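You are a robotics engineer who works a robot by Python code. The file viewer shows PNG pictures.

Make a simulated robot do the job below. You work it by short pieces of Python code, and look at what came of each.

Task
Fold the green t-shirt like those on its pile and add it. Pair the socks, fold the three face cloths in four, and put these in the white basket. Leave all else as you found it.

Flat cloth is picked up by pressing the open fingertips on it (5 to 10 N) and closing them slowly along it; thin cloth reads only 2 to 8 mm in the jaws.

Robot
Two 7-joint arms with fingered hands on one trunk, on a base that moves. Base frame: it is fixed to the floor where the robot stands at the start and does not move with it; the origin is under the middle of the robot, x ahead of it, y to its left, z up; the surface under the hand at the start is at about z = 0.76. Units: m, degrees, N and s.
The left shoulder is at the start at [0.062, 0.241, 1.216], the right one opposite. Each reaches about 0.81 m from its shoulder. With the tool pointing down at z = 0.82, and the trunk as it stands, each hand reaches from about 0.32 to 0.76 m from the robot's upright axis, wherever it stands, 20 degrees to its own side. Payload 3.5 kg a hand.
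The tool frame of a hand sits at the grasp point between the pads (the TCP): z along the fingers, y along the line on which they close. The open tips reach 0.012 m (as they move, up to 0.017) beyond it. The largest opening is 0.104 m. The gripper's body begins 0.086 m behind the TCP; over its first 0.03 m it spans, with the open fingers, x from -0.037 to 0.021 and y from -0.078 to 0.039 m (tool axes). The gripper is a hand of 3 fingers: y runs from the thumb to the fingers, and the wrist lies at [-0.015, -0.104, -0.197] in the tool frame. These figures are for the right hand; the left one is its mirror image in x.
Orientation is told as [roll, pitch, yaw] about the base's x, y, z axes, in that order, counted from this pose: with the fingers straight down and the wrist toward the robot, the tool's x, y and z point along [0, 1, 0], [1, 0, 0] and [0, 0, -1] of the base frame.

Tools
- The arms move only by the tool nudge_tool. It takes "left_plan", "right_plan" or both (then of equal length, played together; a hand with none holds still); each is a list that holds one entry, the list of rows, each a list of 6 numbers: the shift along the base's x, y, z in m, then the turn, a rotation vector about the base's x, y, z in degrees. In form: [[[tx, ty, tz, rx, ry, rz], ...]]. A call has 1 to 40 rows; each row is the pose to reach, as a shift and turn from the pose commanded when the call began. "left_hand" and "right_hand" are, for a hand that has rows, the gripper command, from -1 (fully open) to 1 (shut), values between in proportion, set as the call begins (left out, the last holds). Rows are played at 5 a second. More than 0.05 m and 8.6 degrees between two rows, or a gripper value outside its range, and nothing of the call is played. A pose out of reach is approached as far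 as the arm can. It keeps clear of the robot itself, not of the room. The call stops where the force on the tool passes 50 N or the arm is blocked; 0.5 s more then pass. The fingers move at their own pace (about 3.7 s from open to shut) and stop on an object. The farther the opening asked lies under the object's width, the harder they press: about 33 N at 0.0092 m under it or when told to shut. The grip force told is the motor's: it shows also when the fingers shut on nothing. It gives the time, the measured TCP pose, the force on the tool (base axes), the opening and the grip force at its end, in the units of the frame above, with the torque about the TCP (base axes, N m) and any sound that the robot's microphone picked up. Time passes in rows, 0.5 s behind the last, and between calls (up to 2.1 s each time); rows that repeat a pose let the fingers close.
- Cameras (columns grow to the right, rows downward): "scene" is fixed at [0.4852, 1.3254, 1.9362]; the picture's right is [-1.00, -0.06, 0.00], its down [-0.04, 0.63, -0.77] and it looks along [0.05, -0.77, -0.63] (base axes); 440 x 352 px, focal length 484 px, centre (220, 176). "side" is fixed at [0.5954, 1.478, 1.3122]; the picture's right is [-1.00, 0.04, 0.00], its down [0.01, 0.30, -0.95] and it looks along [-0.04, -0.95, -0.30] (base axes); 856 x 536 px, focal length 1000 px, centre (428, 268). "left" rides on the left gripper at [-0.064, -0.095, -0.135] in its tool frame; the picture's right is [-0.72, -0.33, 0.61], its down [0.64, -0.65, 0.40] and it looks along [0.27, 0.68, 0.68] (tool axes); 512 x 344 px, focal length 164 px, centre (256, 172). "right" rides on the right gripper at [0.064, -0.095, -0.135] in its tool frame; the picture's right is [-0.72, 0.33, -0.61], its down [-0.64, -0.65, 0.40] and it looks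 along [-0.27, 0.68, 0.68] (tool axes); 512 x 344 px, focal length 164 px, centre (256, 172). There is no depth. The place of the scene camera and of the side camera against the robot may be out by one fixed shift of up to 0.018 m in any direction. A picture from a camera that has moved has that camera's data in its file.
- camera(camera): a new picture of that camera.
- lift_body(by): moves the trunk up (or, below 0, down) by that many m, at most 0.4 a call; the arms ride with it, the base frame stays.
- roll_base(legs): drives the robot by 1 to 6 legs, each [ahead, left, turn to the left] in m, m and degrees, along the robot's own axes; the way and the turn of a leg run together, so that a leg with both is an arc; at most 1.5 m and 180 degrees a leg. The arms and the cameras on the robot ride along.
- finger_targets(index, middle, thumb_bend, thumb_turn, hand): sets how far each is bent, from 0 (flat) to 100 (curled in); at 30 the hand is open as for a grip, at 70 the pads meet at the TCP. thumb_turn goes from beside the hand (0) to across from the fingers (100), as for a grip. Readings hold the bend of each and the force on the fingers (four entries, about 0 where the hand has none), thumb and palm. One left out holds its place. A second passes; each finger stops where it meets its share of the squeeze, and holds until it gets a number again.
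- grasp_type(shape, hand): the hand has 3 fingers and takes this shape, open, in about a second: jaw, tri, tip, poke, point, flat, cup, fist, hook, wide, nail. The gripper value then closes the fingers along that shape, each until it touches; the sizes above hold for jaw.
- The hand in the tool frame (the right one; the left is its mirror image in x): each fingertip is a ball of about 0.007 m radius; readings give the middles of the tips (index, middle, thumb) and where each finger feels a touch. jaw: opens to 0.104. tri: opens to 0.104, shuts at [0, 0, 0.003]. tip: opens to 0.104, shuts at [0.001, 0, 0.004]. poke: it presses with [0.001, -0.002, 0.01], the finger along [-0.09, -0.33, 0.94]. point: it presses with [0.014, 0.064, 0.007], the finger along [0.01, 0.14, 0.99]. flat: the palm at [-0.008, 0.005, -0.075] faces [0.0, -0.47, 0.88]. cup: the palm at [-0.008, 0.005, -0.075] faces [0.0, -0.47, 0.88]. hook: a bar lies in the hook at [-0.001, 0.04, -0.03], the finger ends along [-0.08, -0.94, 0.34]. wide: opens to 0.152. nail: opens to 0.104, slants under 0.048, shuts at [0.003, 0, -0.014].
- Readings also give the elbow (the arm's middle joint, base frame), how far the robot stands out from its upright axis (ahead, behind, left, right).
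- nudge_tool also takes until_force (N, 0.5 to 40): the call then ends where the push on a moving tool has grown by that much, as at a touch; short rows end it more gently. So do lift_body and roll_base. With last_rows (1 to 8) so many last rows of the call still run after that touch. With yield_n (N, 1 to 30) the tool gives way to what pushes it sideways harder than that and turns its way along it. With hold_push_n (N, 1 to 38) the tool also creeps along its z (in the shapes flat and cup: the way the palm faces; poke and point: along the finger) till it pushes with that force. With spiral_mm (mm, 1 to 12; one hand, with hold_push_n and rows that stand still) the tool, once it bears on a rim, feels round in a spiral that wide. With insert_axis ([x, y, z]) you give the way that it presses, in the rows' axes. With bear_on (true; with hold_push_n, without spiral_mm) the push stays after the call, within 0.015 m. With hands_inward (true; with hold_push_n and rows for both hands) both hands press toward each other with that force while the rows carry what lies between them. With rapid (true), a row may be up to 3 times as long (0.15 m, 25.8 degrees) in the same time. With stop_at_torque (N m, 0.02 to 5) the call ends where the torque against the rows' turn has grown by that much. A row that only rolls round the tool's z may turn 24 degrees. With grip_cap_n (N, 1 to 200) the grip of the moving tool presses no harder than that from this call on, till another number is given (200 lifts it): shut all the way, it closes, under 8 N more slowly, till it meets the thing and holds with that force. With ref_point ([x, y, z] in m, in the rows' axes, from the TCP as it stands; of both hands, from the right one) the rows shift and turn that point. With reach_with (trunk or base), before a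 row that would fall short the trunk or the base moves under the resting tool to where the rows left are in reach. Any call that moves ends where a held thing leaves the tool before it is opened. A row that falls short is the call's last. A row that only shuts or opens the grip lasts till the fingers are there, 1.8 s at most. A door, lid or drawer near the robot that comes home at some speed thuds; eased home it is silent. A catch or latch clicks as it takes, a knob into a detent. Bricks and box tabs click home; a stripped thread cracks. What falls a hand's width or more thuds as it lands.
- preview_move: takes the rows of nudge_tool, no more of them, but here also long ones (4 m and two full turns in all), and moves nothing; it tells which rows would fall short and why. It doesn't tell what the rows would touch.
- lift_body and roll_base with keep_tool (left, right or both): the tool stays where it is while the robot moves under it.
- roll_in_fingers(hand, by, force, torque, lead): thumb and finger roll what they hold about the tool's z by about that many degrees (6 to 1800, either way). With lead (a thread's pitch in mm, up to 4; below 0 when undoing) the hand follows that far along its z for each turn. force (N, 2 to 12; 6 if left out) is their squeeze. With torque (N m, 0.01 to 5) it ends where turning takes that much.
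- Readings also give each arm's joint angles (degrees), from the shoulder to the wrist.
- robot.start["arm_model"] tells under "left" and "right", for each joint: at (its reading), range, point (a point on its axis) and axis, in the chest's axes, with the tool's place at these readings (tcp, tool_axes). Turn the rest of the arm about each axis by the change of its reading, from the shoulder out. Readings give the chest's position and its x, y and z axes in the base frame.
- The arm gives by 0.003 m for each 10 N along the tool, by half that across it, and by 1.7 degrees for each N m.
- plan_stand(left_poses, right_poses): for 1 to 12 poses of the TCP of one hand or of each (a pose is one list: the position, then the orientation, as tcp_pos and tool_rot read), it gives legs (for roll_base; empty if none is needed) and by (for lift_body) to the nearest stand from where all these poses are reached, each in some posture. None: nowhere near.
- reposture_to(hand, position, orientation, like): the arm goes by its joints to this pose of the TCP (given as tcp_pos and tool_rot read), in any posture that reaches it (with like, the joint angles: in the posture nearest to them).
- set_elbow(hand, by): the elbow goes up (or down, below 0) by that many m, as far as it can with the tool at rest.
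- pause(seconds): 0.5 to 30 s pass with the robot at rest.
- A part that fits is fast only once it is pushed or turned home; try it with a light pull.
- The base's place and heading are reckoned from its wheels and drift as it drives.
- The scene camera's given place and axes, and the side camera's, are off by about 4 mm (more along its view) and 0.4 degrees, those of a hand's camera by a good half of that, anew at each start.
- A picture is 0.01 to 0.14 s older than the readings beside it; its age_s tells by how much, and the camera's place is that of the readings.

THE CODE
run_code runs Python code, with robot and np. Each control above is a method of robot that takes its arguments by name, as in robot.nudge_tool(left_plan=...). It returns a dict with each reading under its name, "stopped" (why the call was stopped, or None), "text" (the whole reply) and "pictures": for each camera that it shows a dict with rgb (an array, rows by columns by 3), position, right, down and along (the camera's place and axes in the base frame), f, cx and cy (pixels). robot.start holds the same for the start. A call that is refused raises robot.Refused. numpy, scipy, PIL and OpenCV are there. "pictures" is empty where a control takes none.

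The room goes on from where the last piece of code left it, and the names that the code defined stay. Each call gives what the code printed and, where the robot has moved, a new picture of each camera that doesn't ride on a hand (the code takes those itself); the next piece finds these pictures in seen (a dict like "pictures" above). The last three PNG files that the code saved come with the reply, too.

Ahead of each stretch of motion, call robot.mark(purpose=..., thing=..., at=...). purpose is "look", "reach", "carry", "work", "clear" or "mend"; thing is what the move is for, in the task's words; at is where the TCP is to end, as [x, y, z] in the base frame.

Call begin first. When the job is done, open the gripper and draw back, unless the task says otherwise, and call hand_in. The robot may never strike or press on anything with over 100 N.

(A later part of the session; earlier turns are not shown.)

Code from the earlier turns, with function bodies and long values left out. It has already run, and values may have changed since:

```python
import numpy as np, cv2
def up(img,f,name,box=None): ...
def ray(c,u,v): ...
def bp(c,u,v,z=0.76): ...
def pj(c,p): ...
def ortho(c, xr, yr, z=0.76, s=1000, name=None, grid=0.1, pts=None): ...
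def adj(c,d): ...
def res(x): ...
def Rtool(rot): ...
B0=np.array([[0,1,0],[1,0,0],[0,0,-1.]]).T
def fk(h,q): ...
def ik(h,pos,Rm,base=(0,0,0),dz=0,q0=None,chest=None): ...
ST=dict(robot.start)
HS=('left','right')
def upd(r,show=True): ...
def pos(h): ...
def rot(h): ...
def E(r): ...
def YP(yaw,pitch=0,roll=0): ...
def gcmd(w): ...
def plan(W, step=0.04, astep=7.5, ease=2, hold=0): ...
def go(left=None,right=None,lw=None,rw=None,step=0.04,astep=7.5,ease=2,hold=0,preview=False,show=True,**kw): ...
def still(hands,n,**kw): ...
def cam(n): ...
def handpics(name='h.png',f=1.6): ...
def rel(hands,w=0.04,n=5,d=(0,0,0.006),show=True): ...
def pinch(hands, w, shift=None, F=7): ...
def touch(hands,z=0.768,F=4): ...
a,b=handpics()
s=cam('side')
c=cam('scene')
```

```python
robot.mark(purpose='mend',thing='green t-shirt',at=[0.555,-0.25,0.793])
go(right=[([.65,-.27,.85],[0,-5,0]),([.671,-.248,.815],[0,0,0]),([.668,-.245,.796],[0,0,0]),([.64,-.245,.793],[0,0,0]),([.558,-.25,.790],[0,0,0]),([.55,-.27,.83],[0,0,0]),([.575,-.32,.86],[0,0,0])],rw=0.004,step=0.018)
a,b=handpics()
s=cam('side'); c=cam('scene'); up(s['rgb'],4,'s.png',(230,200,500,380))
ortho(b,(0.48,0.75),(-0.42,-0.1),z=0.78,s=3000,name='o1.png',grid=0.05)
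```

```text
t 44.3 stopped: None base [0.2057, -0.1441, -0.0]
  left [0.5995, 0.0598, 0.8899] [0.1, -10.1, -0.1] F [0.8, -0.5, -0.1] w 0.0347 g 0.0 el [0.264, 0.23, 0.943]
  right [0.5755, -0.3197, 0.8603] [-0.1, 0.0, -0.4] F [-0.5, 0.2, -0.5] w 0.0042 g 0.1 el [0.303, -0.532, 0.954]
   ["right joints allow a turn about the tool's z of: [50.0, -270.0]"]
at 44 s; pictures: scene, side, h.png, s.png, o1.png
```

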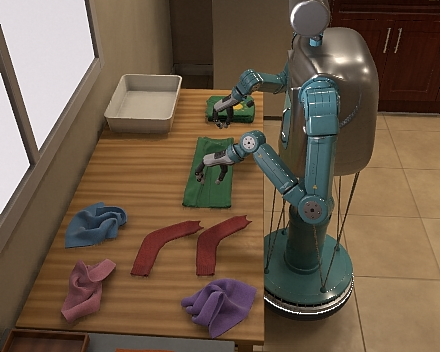

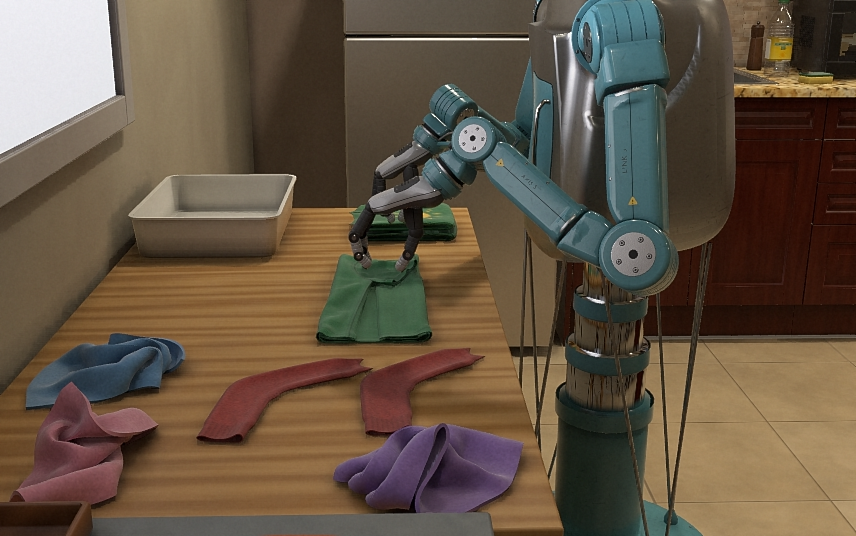

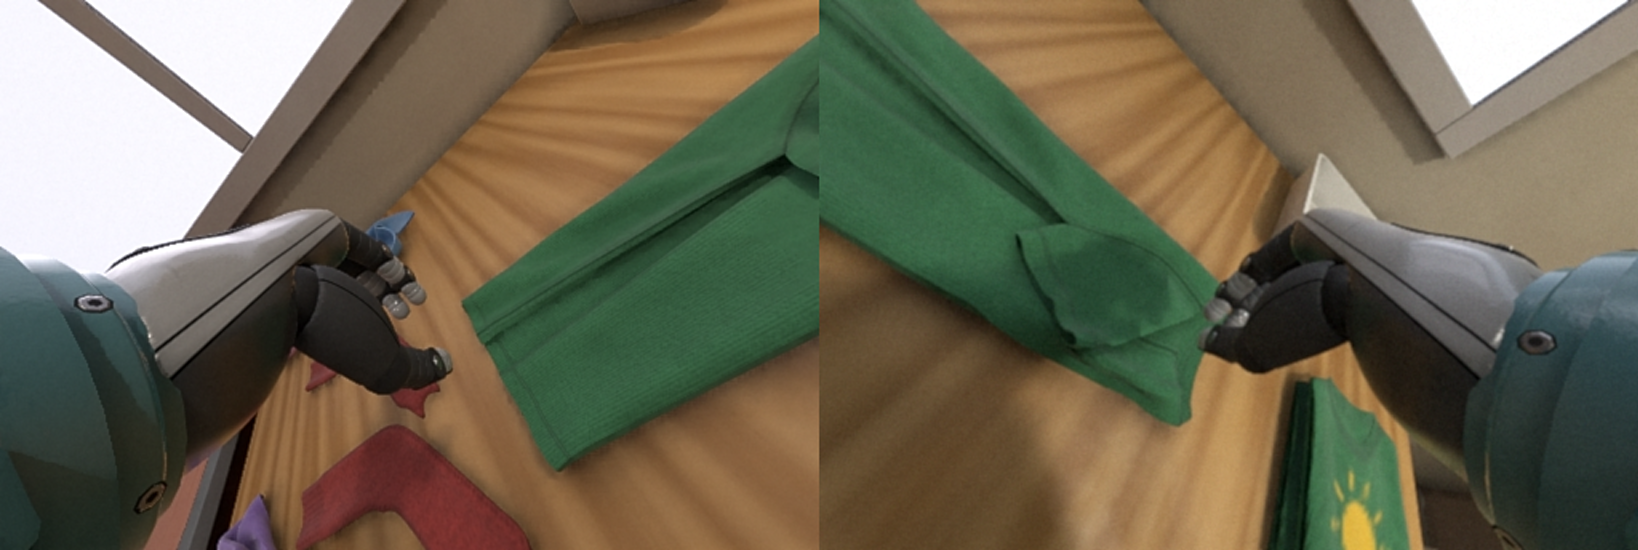

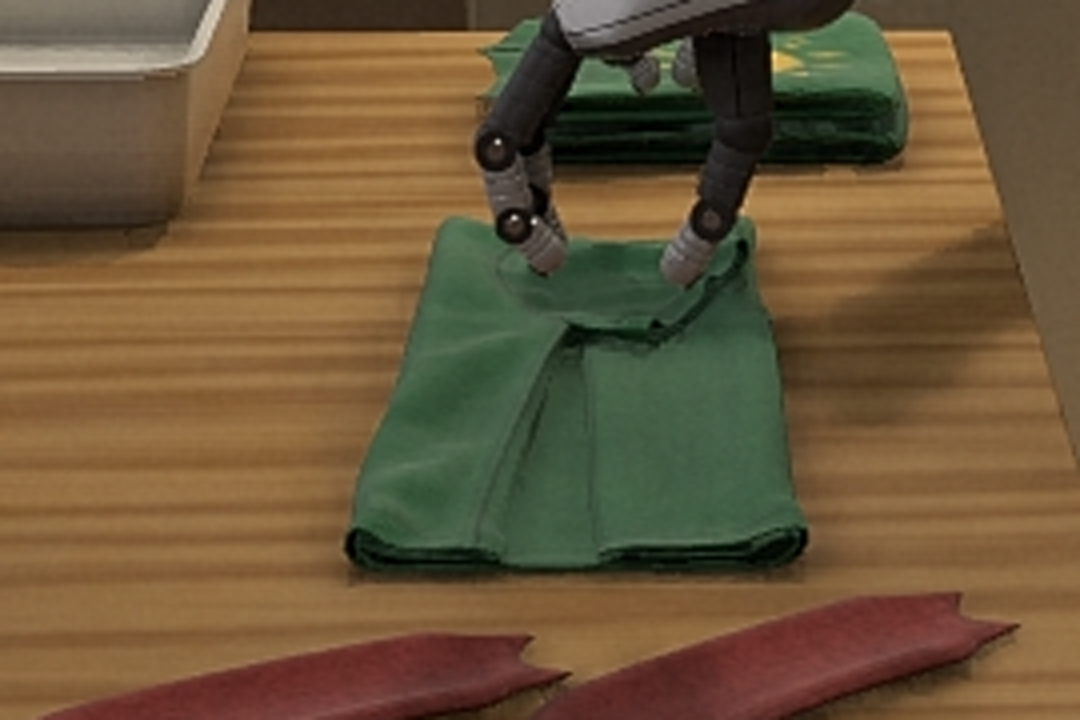

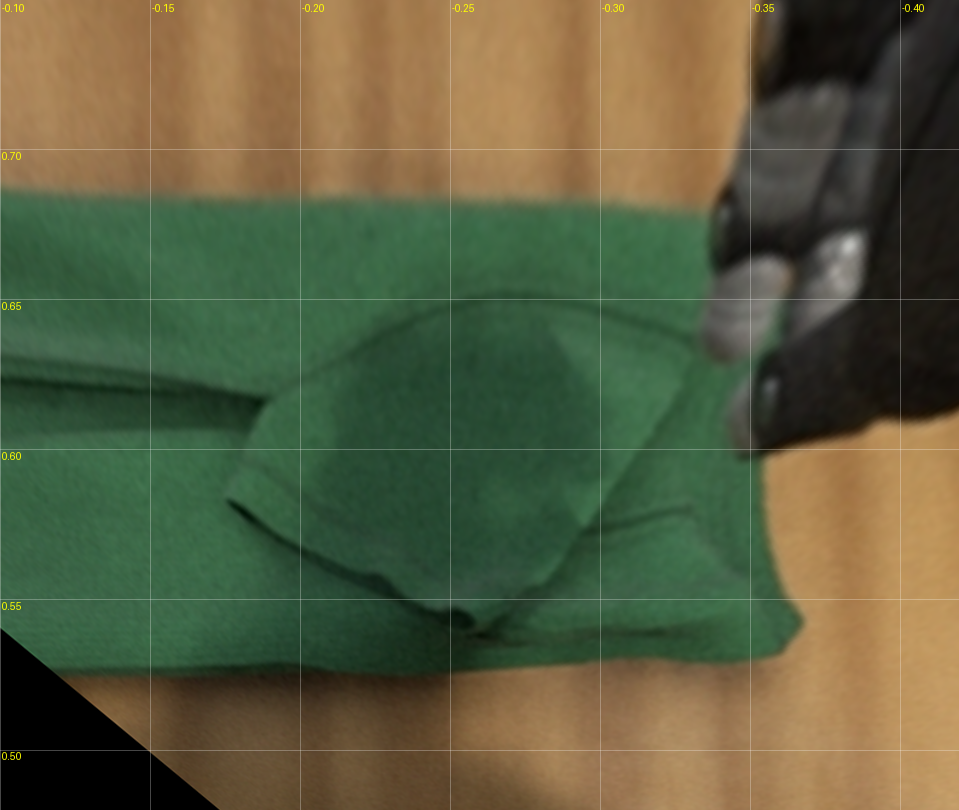

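```python
B=tuple(ST['robot x, y, heading'])
def chk(h,w,B=None,dz=0):
    B=B or tuple(ST['robot x, y, heading']); q=np.array(ST[h+'_joint angles'],float)
    for p,r in w:
        q,e,el=ik(h,p,E(r).as_matrix()@B0,B,dz,q0=q); print(h,np.round(p,3),E(r).as_euler('xyz',degrees=True).round(),q,e,el)
LW=[([.556,.052,.79],[0,0,-80]),([.554,0,.87],[0,0,-80]),([.55,-.15,.93],[0,8,-80]),([.547,-.28,.87],[0,15,-80]),([.546,-.33,.80],[0,20,-80])]
RW=[([.672,.052,.79],[0,0,80]),([.67,0,.87],[0,0,80]),([.666,-.15,.93],[0,-8,80]),([.663,-.28,.87],[0,-15,80]),([.662,-.33,.80],[0,-20,80])]
chk('left',LW); chk('right',RW)
go(left=[([.56,.07,.86],[0,-3,-55]),LW[0]],right=[([.65,-.08,.86],[0,0,55]),RW[0]],preview=True)
ortho(a,(0.48,0.75),(-0.1,0.15),z=0.775,s=3000,name='o1.png',grid=0.05)
```

```text
left [0.556 0.052 0.79 ] [  0.   0. -80.] [  6.  34. -15. 113.  64. -78. -55.] 0.0 [0.29 0.26 0.96]
left [0.554 0.    0.87 ] [  0.   0. -80.] [ 15.  31. -19. 125.  61. -89. -38.] 0.0 [0.33 0.24 0.96]
left [ 0.55 -0.15  0.93] [  0.   8. -80.] [  35.    5.  -41.  120.   42. -107.  -15.] 0.0 [0.43 0.1  0.96]
left [ 0.547 -0.28   0.87 ] [  0.  15. -80.] [ 40. -13. -56.  90.  28. -96. -12.] 0.0 [0.44 0.   0.98]
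left [ 0.546 -0.33   0.8  ] [  0.  20. -80.] [ 43. -23. -63.  63.  26. -82. -13.] 0.0 [ 0.44 -0.04  1.01]
right [0.672 0.052 0.79 ] [ 0.  0. 80.] [ 52. -23. -48.  38.  44. -55. -42.] 0.0 [ 0.47 -0.25  1.04]
right [0.67 0.   0.87] [ 0.  0. 80.] [ 50. -11. -47.  70.  43. -74. -30.] 0.0 [ 0.48 -0.31  1.01]
right [ 0.666 -0.15   0.93 ] [ 0. -8. 80.] [ 42.  12. -32. 100.  59. -85. -33.] 0.0 [ 0.46 -0.43  0.98]
right [ 0.663 -0.28   0.87 ] [  0. -15.  80.] [ 27.  25. -16.  97.  75. -81. -57.] 0.0 [ 0.39 -0.5   0.97]
right [ 0.662 -0.33   0.8  ] [  0. -20.  80.] [ 22.  25. -10.  82.  83. -79. -79.] 0.0 [ 0.37 -0.51  0.96]
13 rows every row is in reach
left fingertips at the last pose, as now bent (base frame): [[0.554, 0.027, 0.786], [0.571, 0.029, 0.786], [0.552, 0.078, 0.787]]
right fingertips at the last pose, as now bent (base frame): [[0.668, 0.062, 0.786], [0.684, 0.059, 0.786], [0.67, 0.042, 0.787]]
at 44 s; pictures: scene, side, o1.png
```

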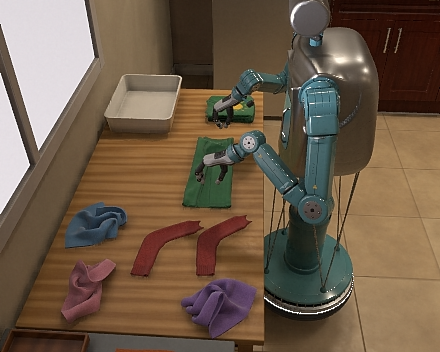

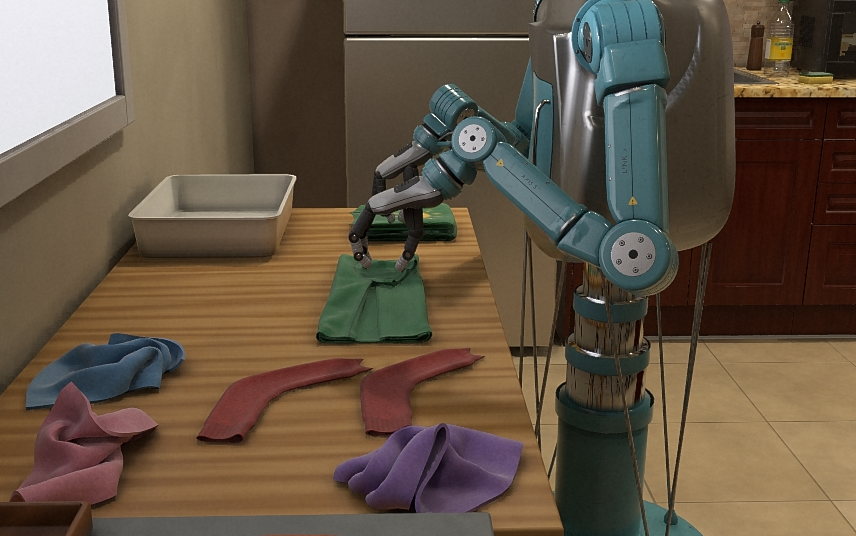

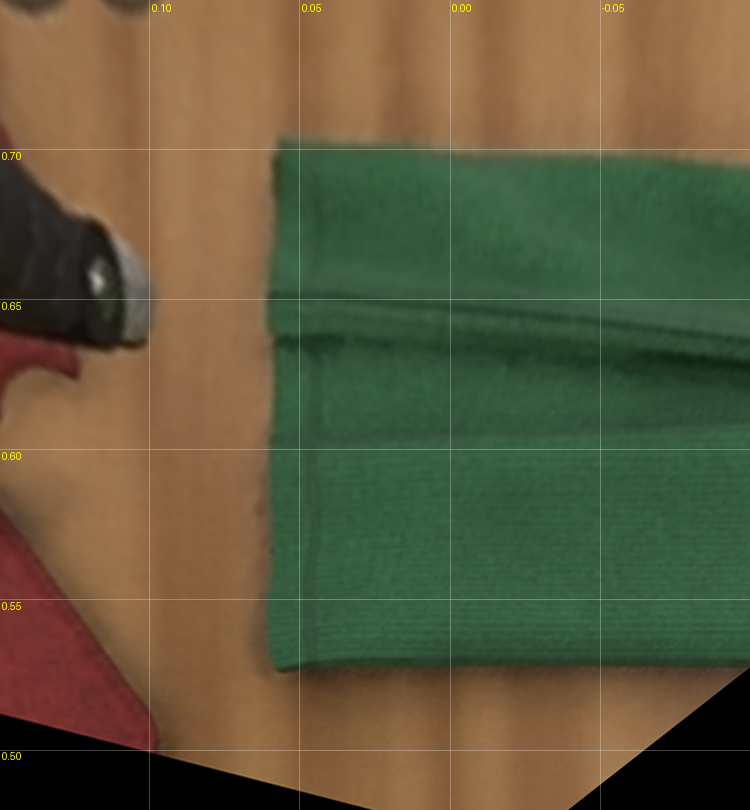

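```python
robot.mark(purpose='reach',thing='green t-shirt',at=[0.673,0.048,0.773])
go(left=[([.56,.065,.86],[0,-3,-55]),([.555,.048,.795],[0,0,-82])],right=[([.655,-.08,.86],[0,0,55]),([.673,.048,.795],[0,0,82])],lw=0.04,rw=0.04)
touch(HS)
pinch(HS,0.04,{h:(0,-0.012,0) for h in HS})
a,b=handpics()
s=cam('side'); up(s['rgb'],4,'s.png',(230,200,500,380))
LW=[([.554,.0,.85],[0,0,-82]),([.55,-.15,.925],[0,8,-82]),([.547,-.28,.875],[0,15,-82]),([.546,-.328,.805],[0,20,-82])]
RW=[([.672,.0,.85],[0,0,82]),([.668,-.15,.925],[0,-8,82]),([.665,-.28,.875],[0,-15,82]),([.664,-.328,.805],[0,-20,82])]
go(left=LW,right=RW,step=0.025,preview=True)
```

```text
t 47.4 stopped: None base [0.2057, -0.1441, -0.0]
  left [0.5548, 0.0478, 0.7954] [0.1, -0.1, -82.0] F [0.4, -0.1, 0.4] w 0.0388 g 0.0 el [0.332, 0.321, 1.019]
  right [0.6728, 0.0482, 0.7948] [-0.1, -0.2, 82.1] F [-0.3, -0.1, -0.2] w 0.0392 g 0.1 el [0.504, -0.272, 1.056]
   ["left joints allow a turn about the tool's z of: [90.0, -120.0]", "right joints allow a turn about the tool's z of: [60.0, -10.0]"]
t 49.2 stopped: stopped in row 6 (left hand): the force on the tool changed by as much as was asked; the commanded pose now lies on the row's line, as far along as the tool got base [0.2057, -0.144, -0.0]
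  left [0.5548, 0.0473, 0.7752] [0.2, -0.3, -81.9] F [0.3, -0.1, 3.0] w 0.0388 g 0.0 el [0.329, 0.315, 1.012]
  right [0.6731, 0.0478, 0.775] [-0.2, -0.1, 82.1] F [-0.3, 0.0, 1.1] w 0.0403 g 0.0 el [0.503, -0.26, 1.064]
   ["left joints allow a turn about the tool's z of: [90.0, -120.0]", "right joints allow a turn about the tool's z of: [0.0, 0.0]", "stopped in row 6 (left hand): the force on the tool changed by as much as was asked; the commanded pose now lies on the row's line, as far along as the tool got"]
t 51.7 stopped: None base [0.2057, -0.144, -0.0]
  left [0.5557, 0.0356, 0.7752] [0.4, -0.3, -81.8] F [1.0, 0.5, 7.5] w 0.0 g 32.9 el [0.333, 0.308, 1.007]
  right [0.6725, 0.0373, 0.7741] [0.0, -0.3, 82.1] F [-1.4, -0.5, 6.8] w 0.0 g 32.6 el [0.508, -0.276, 1.059]
   ["left joints allow a turn about the tool's z of: [90.0, -110.0]", "right joints allow a turn about the tool's z of: [0.0, 0.0]"]
21 rows every row is in reach
left fingertips at the last pose, as now bent (base frame): [[0.54, -0.33, 0.797], [0.558, -0.328, 0.797], [0.545, -0.317, 0.802]]
right fingertips at the last pose, as now bent (base frame): [[0.659, -0.324, 0.799], [0.675, -0.326, 0.798], [0.663, -0.339, 0.795]]
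at 53 s; pictures: scene, side, h.png, s.png
```

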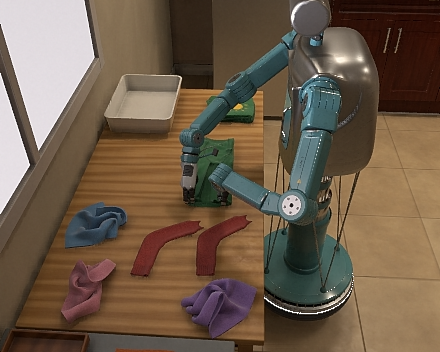

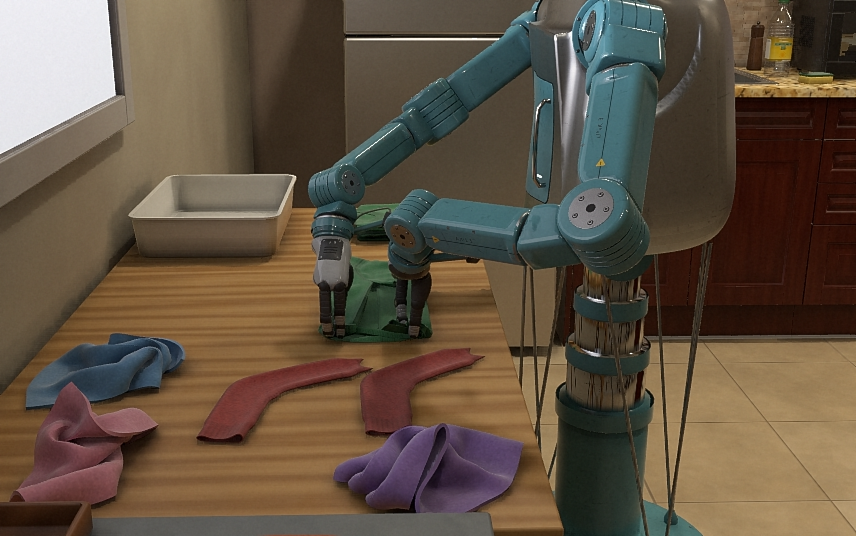

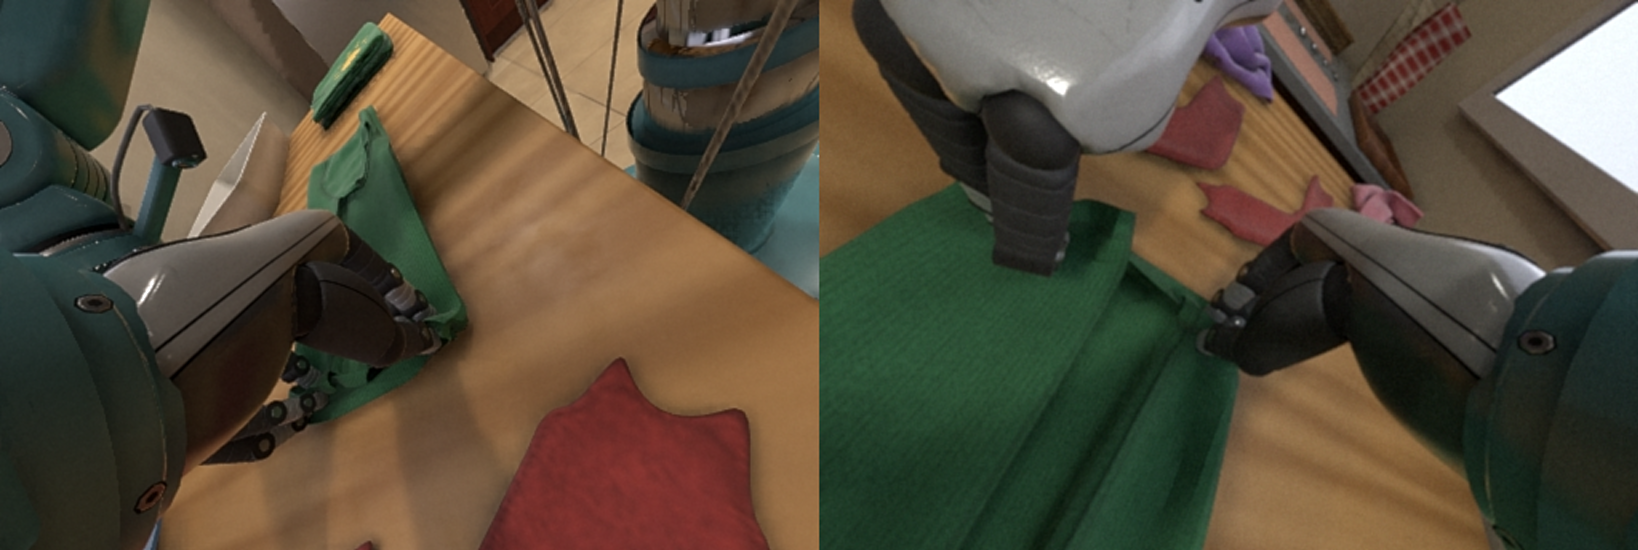

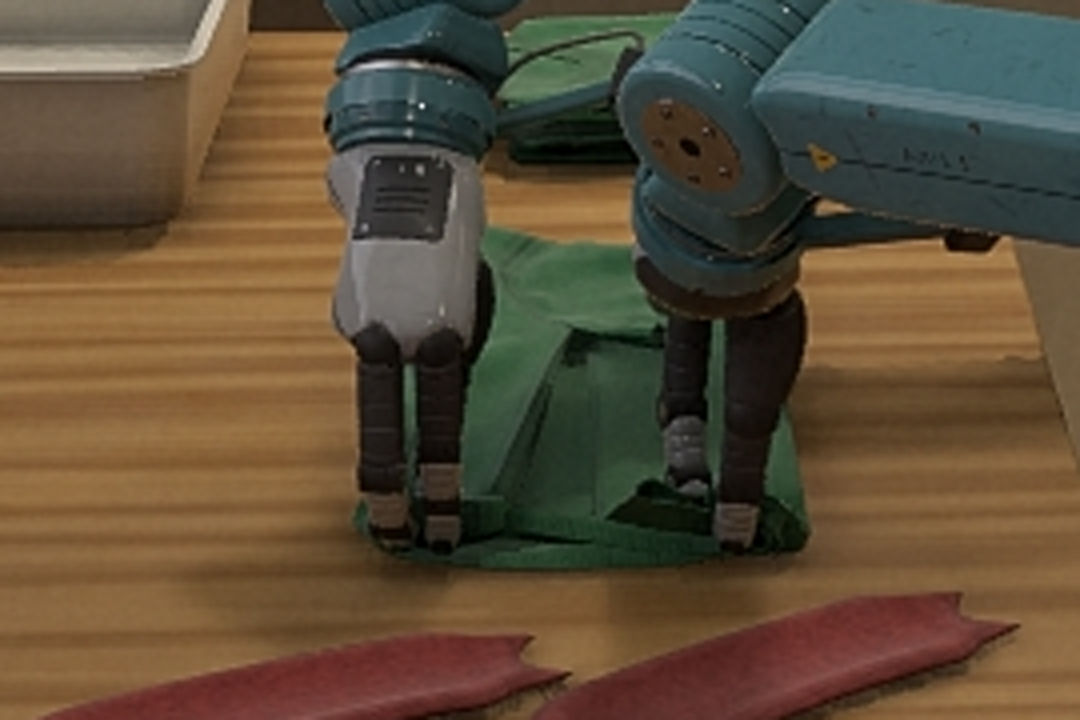

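```python
robot.mark(purpose='work',thing='green t-shirt',at=[0.664,-0.328,0.805])
go(left=LW,right=RW,step=0.025)
a,b=handpics()
s=cam('side'); c=cam('scene'); up(s['rgb'],4,'s.png',(260,170,530,350))
up(c['rgb'],7,'c.png',(150,90,280,200))
```

```text
t 57.4 stopped: None base [0.2057, -0.144, -0.0]
  left [0.5452, -0.3274, 0.8031] [-0.3, 20.4, -82.3] F [1.9, 0.0, 0.7] w 0.0 g 33.6 el [0.5, -0.025, 1.061]
  right [0.6642, -0.3293, 0.802] [-0.1, -19.8, 82.2] F [-0.7, -0.1, -0.1] w 0.0 g 32.9 el [0.415, -0.594, 1.054]
   ["left joints allow a turn about the tool's z of: [20.0, -40.0]", "right joints allow a turn about the tool's z of: [30.0, -120.0]"]
at 58 s; pictures: scene, side, h.png, s.png, c.png
```

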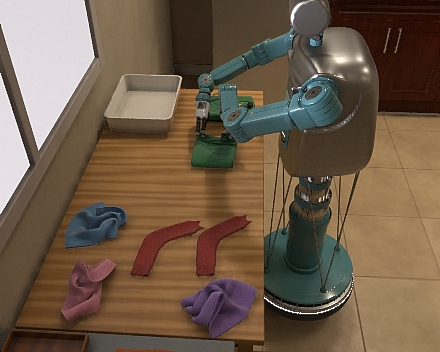

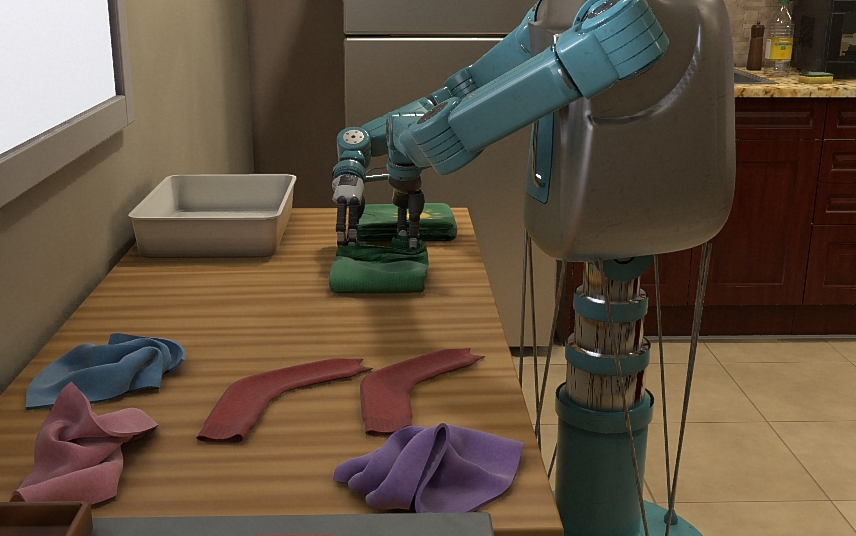

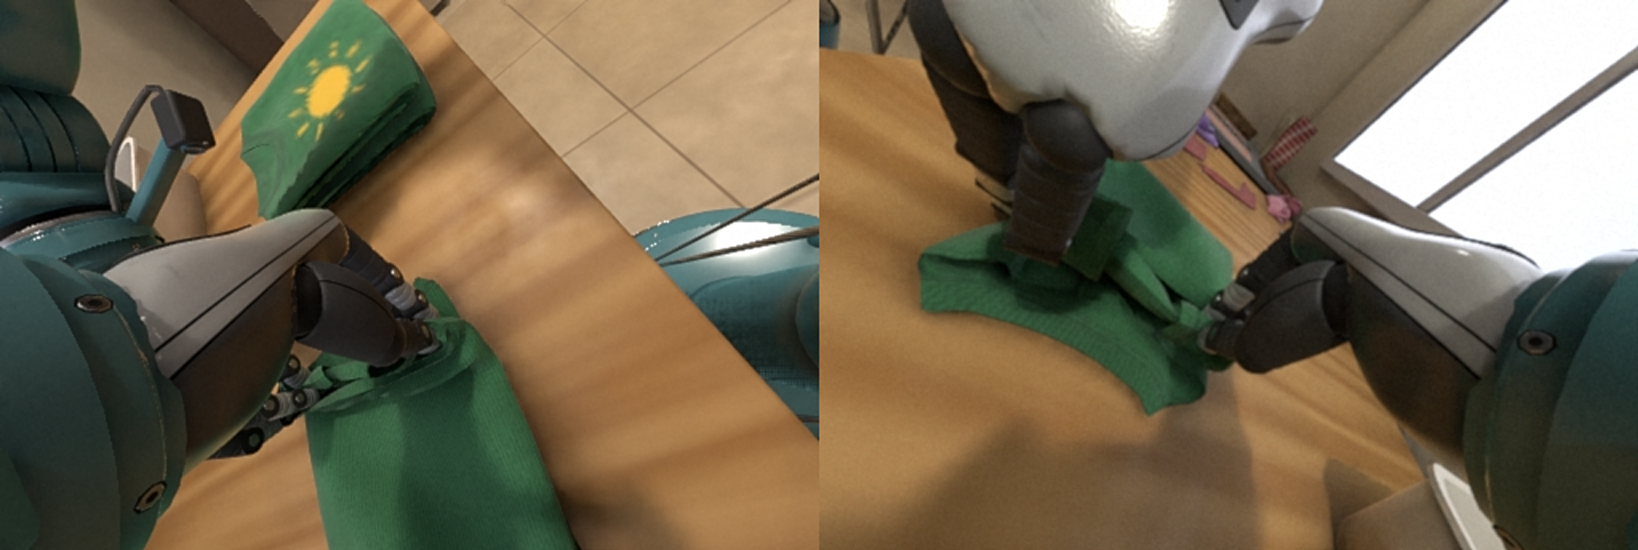

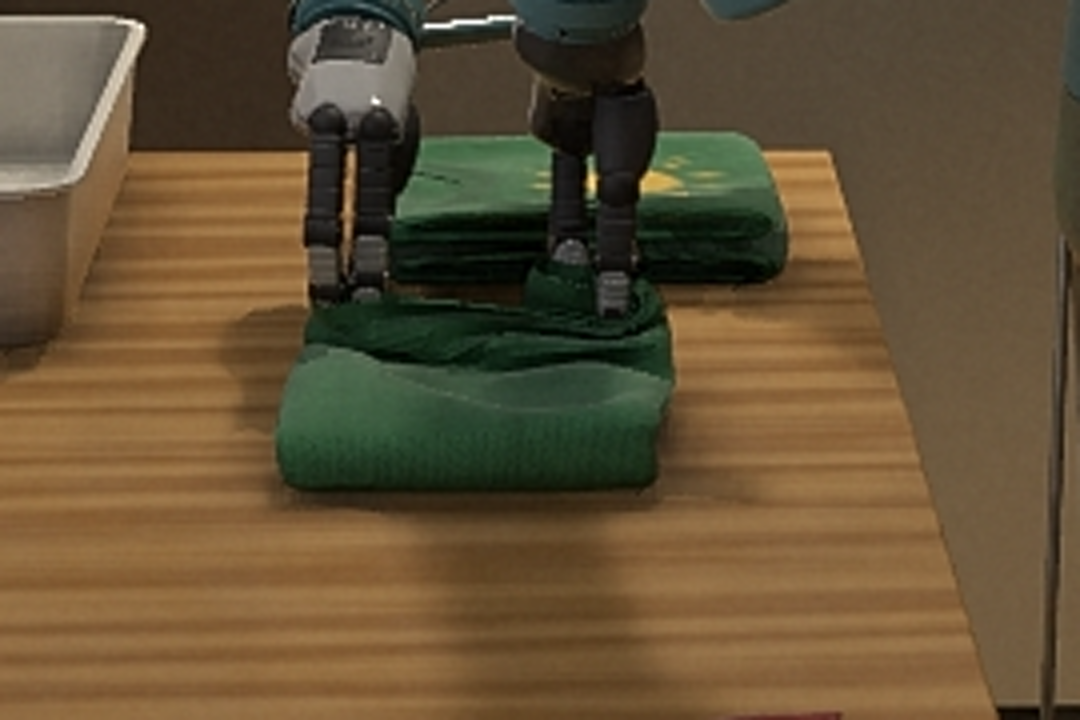

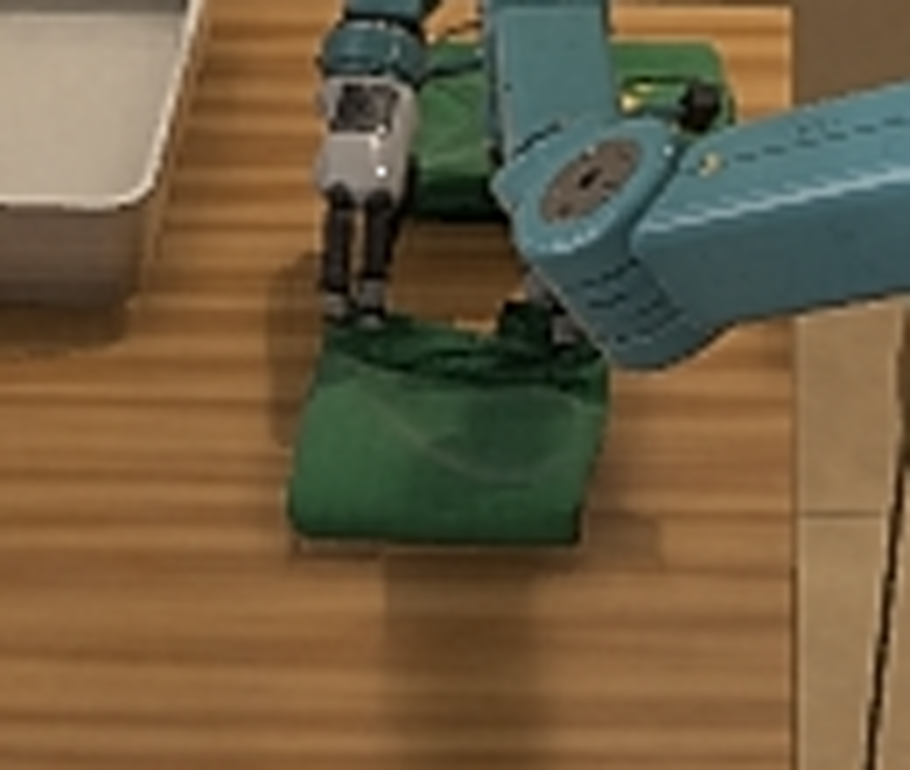

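```python
def tri(obs):
    A=np.zeros((3,3)); bb=np.zeros(3)
    for c_,uv in obs:
        d=ray(c_,*uv); M=np.eye(3)-np.outer(d,d); A+=M; bb+=M@c_['position']
    p=np.linalg.solve(A,bb); return p.round(4),[np.linalg.norm(pj(c_,p)-uv).round(1) for c_,uv in obs]
print(bp(s,375,292.3,0.765),bp(c,212,167.5,0.768))
ortho(a,(0.48,0.75),(-0.42,-0.1),z=0.79,s=3000,name='o1.png',grid=0.05)
up(a['rgb'],5,'l.png',(170,150,380,344)); up(b['rgb'],5,'r.png',(40,80,300,280))
```

```text
[ 0.61550288 -0.17617288  0.765     ] [ 0.61222113 -0.16679346  0.768     ]
at 58 s; pictures: o1.png, l.png, r.png
```

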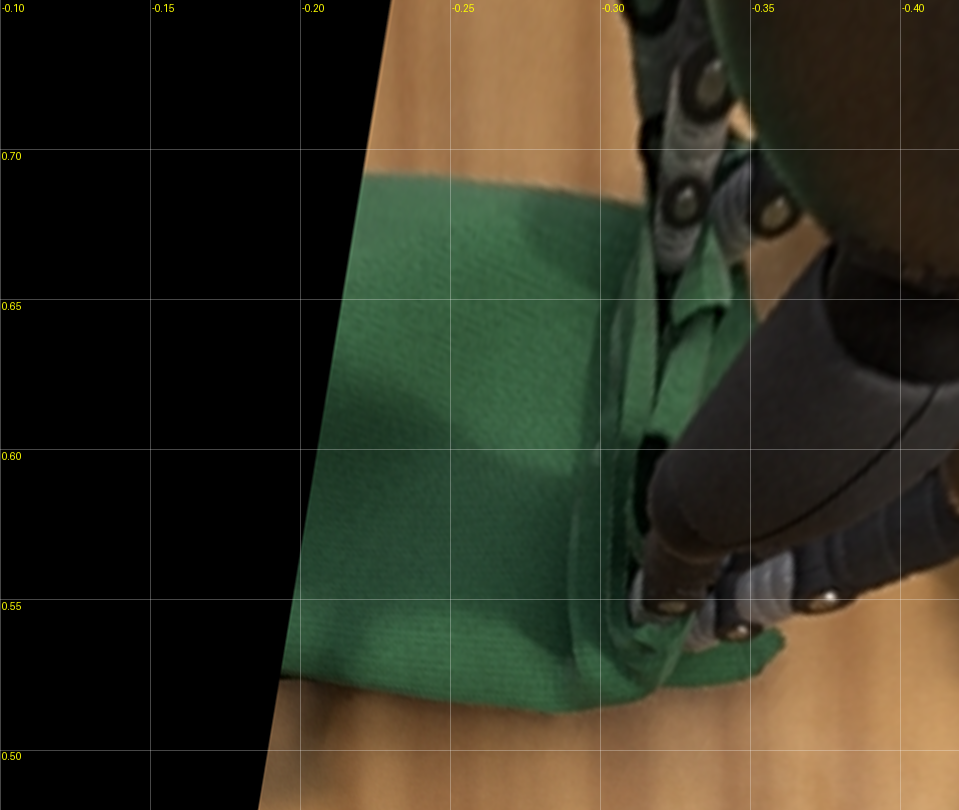

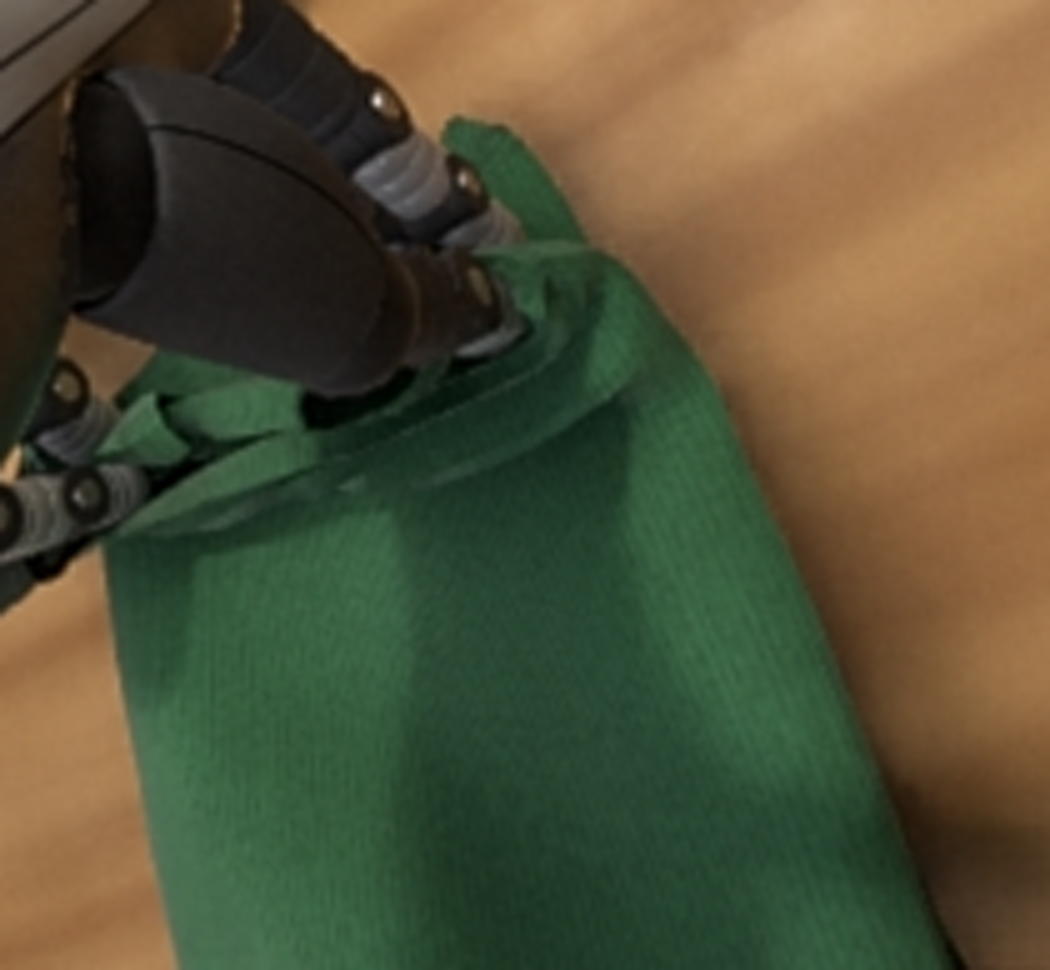

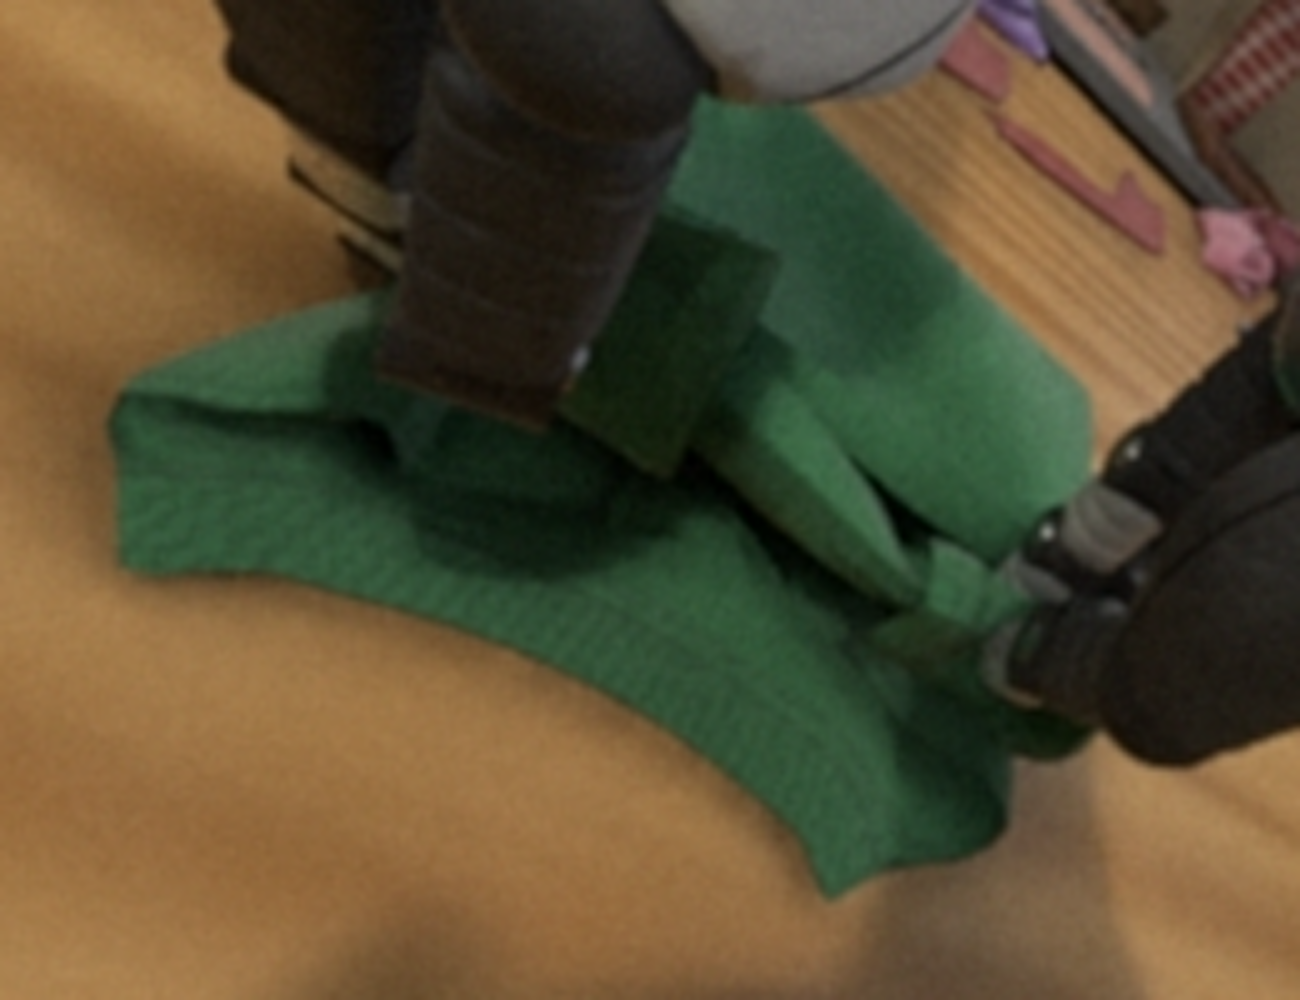

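```python
robot.mark(purpose='clear',thing='green t-shirt',at=[0.665,-0.32,0.835])
rel(HS,0.03,4,d=(0,-0.004,0.008))
go(left=[([.552,-.322,.838],[0,0,-82])],right=[([.664,-.322,.838],[0,0,82])],lw=0.045,rw=0.045,step=0.015)
a,b=handpics()
s=cam('side'); c=cam('scene'); up(s['rgb'],4,'s.png',(260,170,530,350))
ortho(a,(0.48,0.75),(-0.42,-0.1),z=0.79,s=3000,name='o1.png',grid=0.05)
```

```text
t 59.3 stopped: None base [0.2057, -0.1441, -0.0]
  left [0.5457, -0.3317, 0.8106] [-0.3, 20.3, -82.3] F [0.8, -0.1, -0.1] w 0.0322 g 4.0 el [0.501, -0.028, 1.064]
  right [0.6647, -0.3334, 0.81] [-0.1, -19.7, 82.1] F [-0.8, -0.4, -0.9] w 0.0311 g 0.0 el [0.414, -0.598, 1.058]
   ["left joints allow a turn about the tool's z of: [20.0, -40.0]", "right joints allow a turn about the tool's z of: [30.0, -120.0]"]
t 60.7 stopped: None base [0.2057, -0.1441, -0.0]
  left [0.5521, -0.3215, 0.8386] [-0.2, -0.1, -81.9] F [0.0, -0.5, -0.2] w 0.042 g 0.0 el [0.511, 0.061, 1.035]
  right [0.6636, -0.3219, 0.8381] [0.0, -0.3, 82.0] F [-0.6, -0.2, -1.0] w 0.0437 g 0.2 el [0.449, -0.597, 1.096]
   ["left joints allow a turn about the tool's z of: [60.0, -70.0]", "right joints allow a turn about the tool's z of: [70.0, -140.0]"]
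at 61 s; pictures: scene, side, h.png, s.png, o1.png
```

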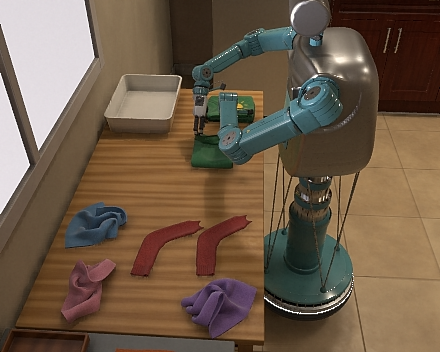

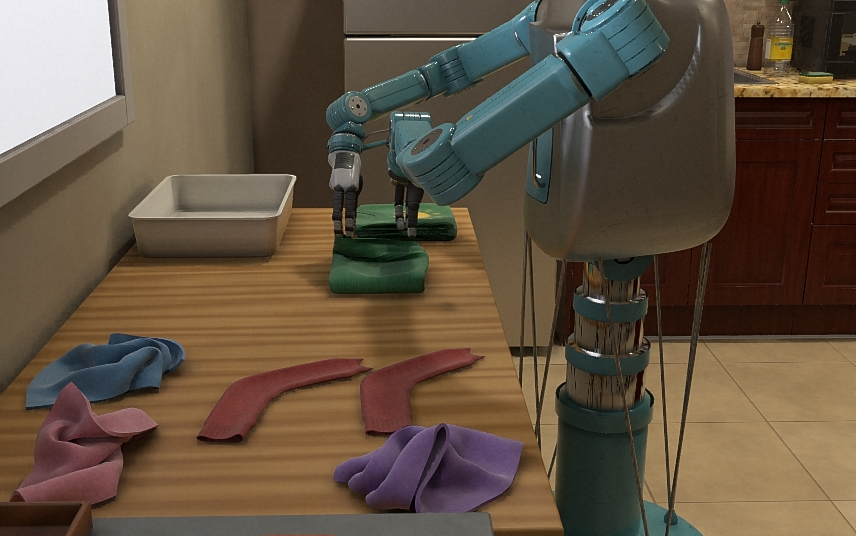

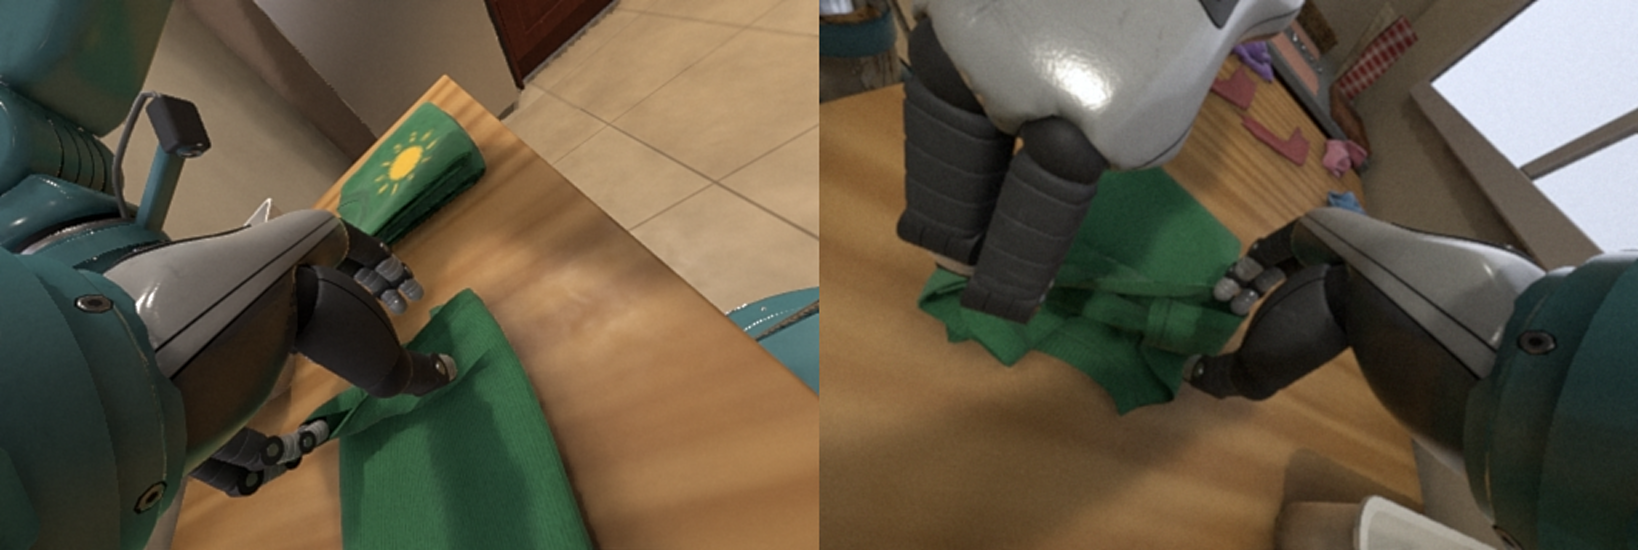

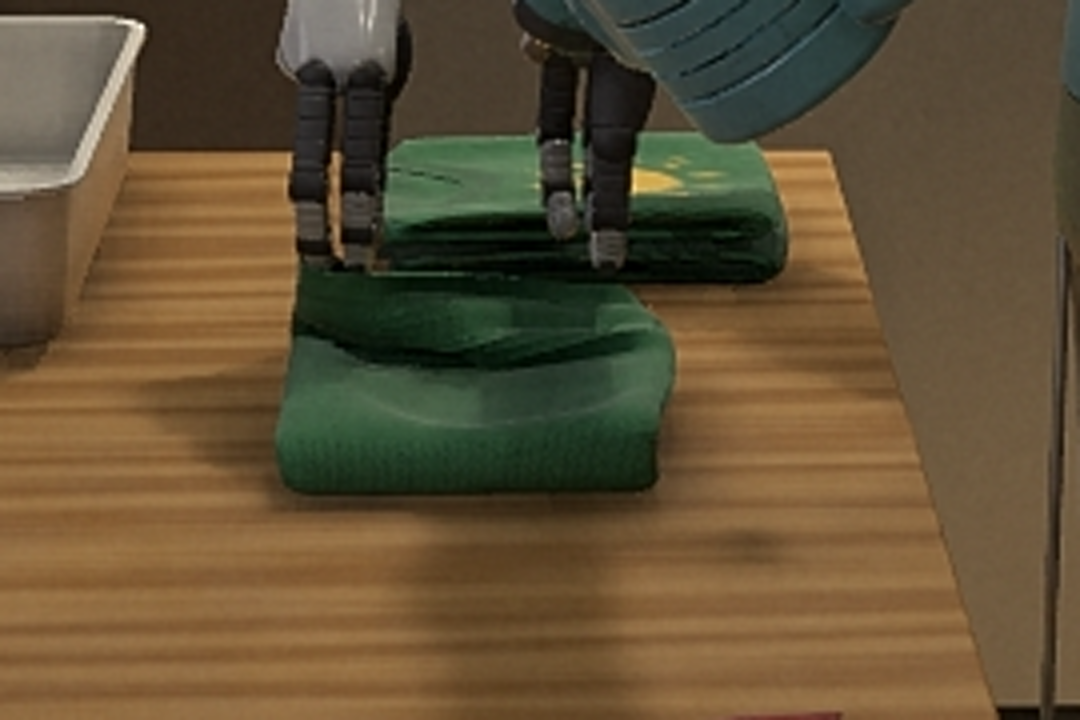

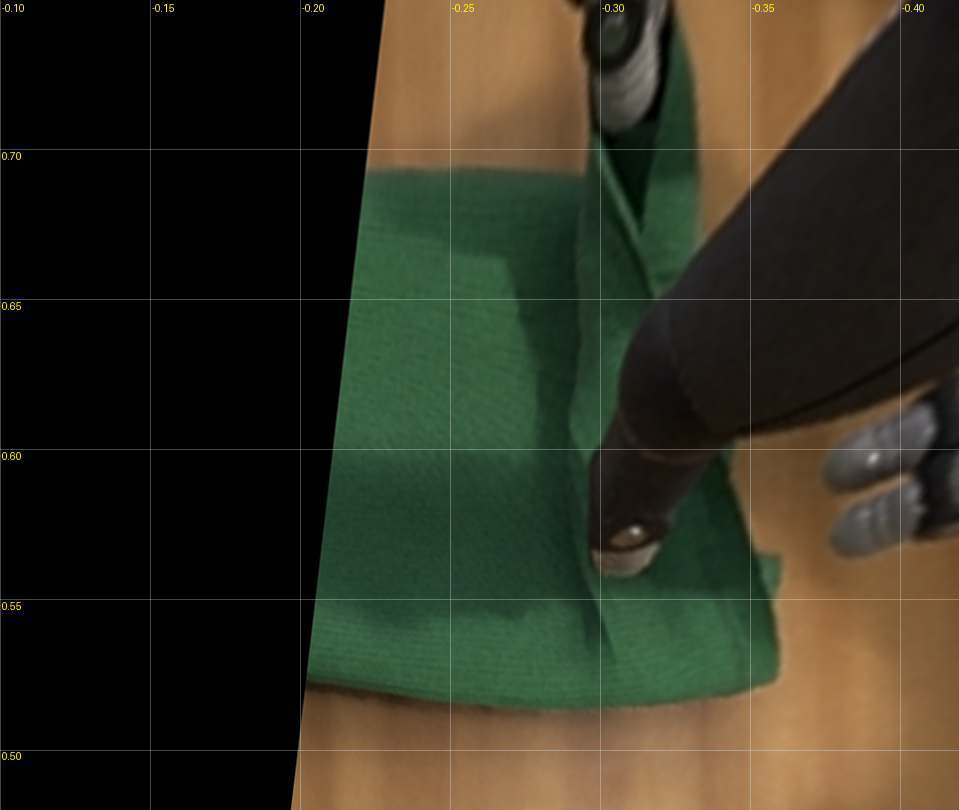

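```python
LW=[([.565,-.335,.815],[0,0,-82]),([.565,-.385,.806],[0,0,-82]),([.56,-.39,.84],[0,0,-82])]
RW=[([.664,-.345,.82],[0,0,82]),([.664,-.395,.806],[0,0,82]),([.664,-.41,.84],[0,0,82])]
go(left=LW,right=RW,step=0.018,preview=True)
go(left=LW,right=RW,step=0.018)
a,b=handpics()
s=cam('side'); c=cam('scene'); up(s['rgb'],4,'s.png',(260,170,530,350))
ortho(a,(0.48,0.75),(-0.42,-0.1),z=0.79,s=3000,name='o1.png',grid=0.05)
```

```text
9 rows every row is in reach
left fingertips at the last pose, as now bent (base frame): [[0.558, -0.42, 0.835], [0.575, -0.419, 0.835], [0.555, -0.361, 0.837]]
right fingertips at the last pose, as now bent (base frame): [[0.662, -0.381, 0.836], [0.679, -0.383, 0.836], [0.66, -0.44, 0.837]]
t 63.0 stopped: None base [0.2057, -0.144, -0.0]
  left [0.5595, -0.3901, 0.8392] [0.1, 0.2, -81.9] F [0.3, -0.6, -0.4] w 0.042 g 0.0 el [0.505, -0.011, 1.058]
  right [0.6644, -0.4104, 0.8402] [-0.1, 0.1, 82.0] F [-0.4, -0.2, -0.6] w 0.0437 g 0.0 el [0.419, -0.626, 1.113]
   ["left joints allow a turn about the tool's z of: [30.0, -40.0]", "right joints allow a turn about the tool's z of: [70.0, -130.0]"]
at 63 s; pictures: scene, side, h.png, s.png, o1.png
```

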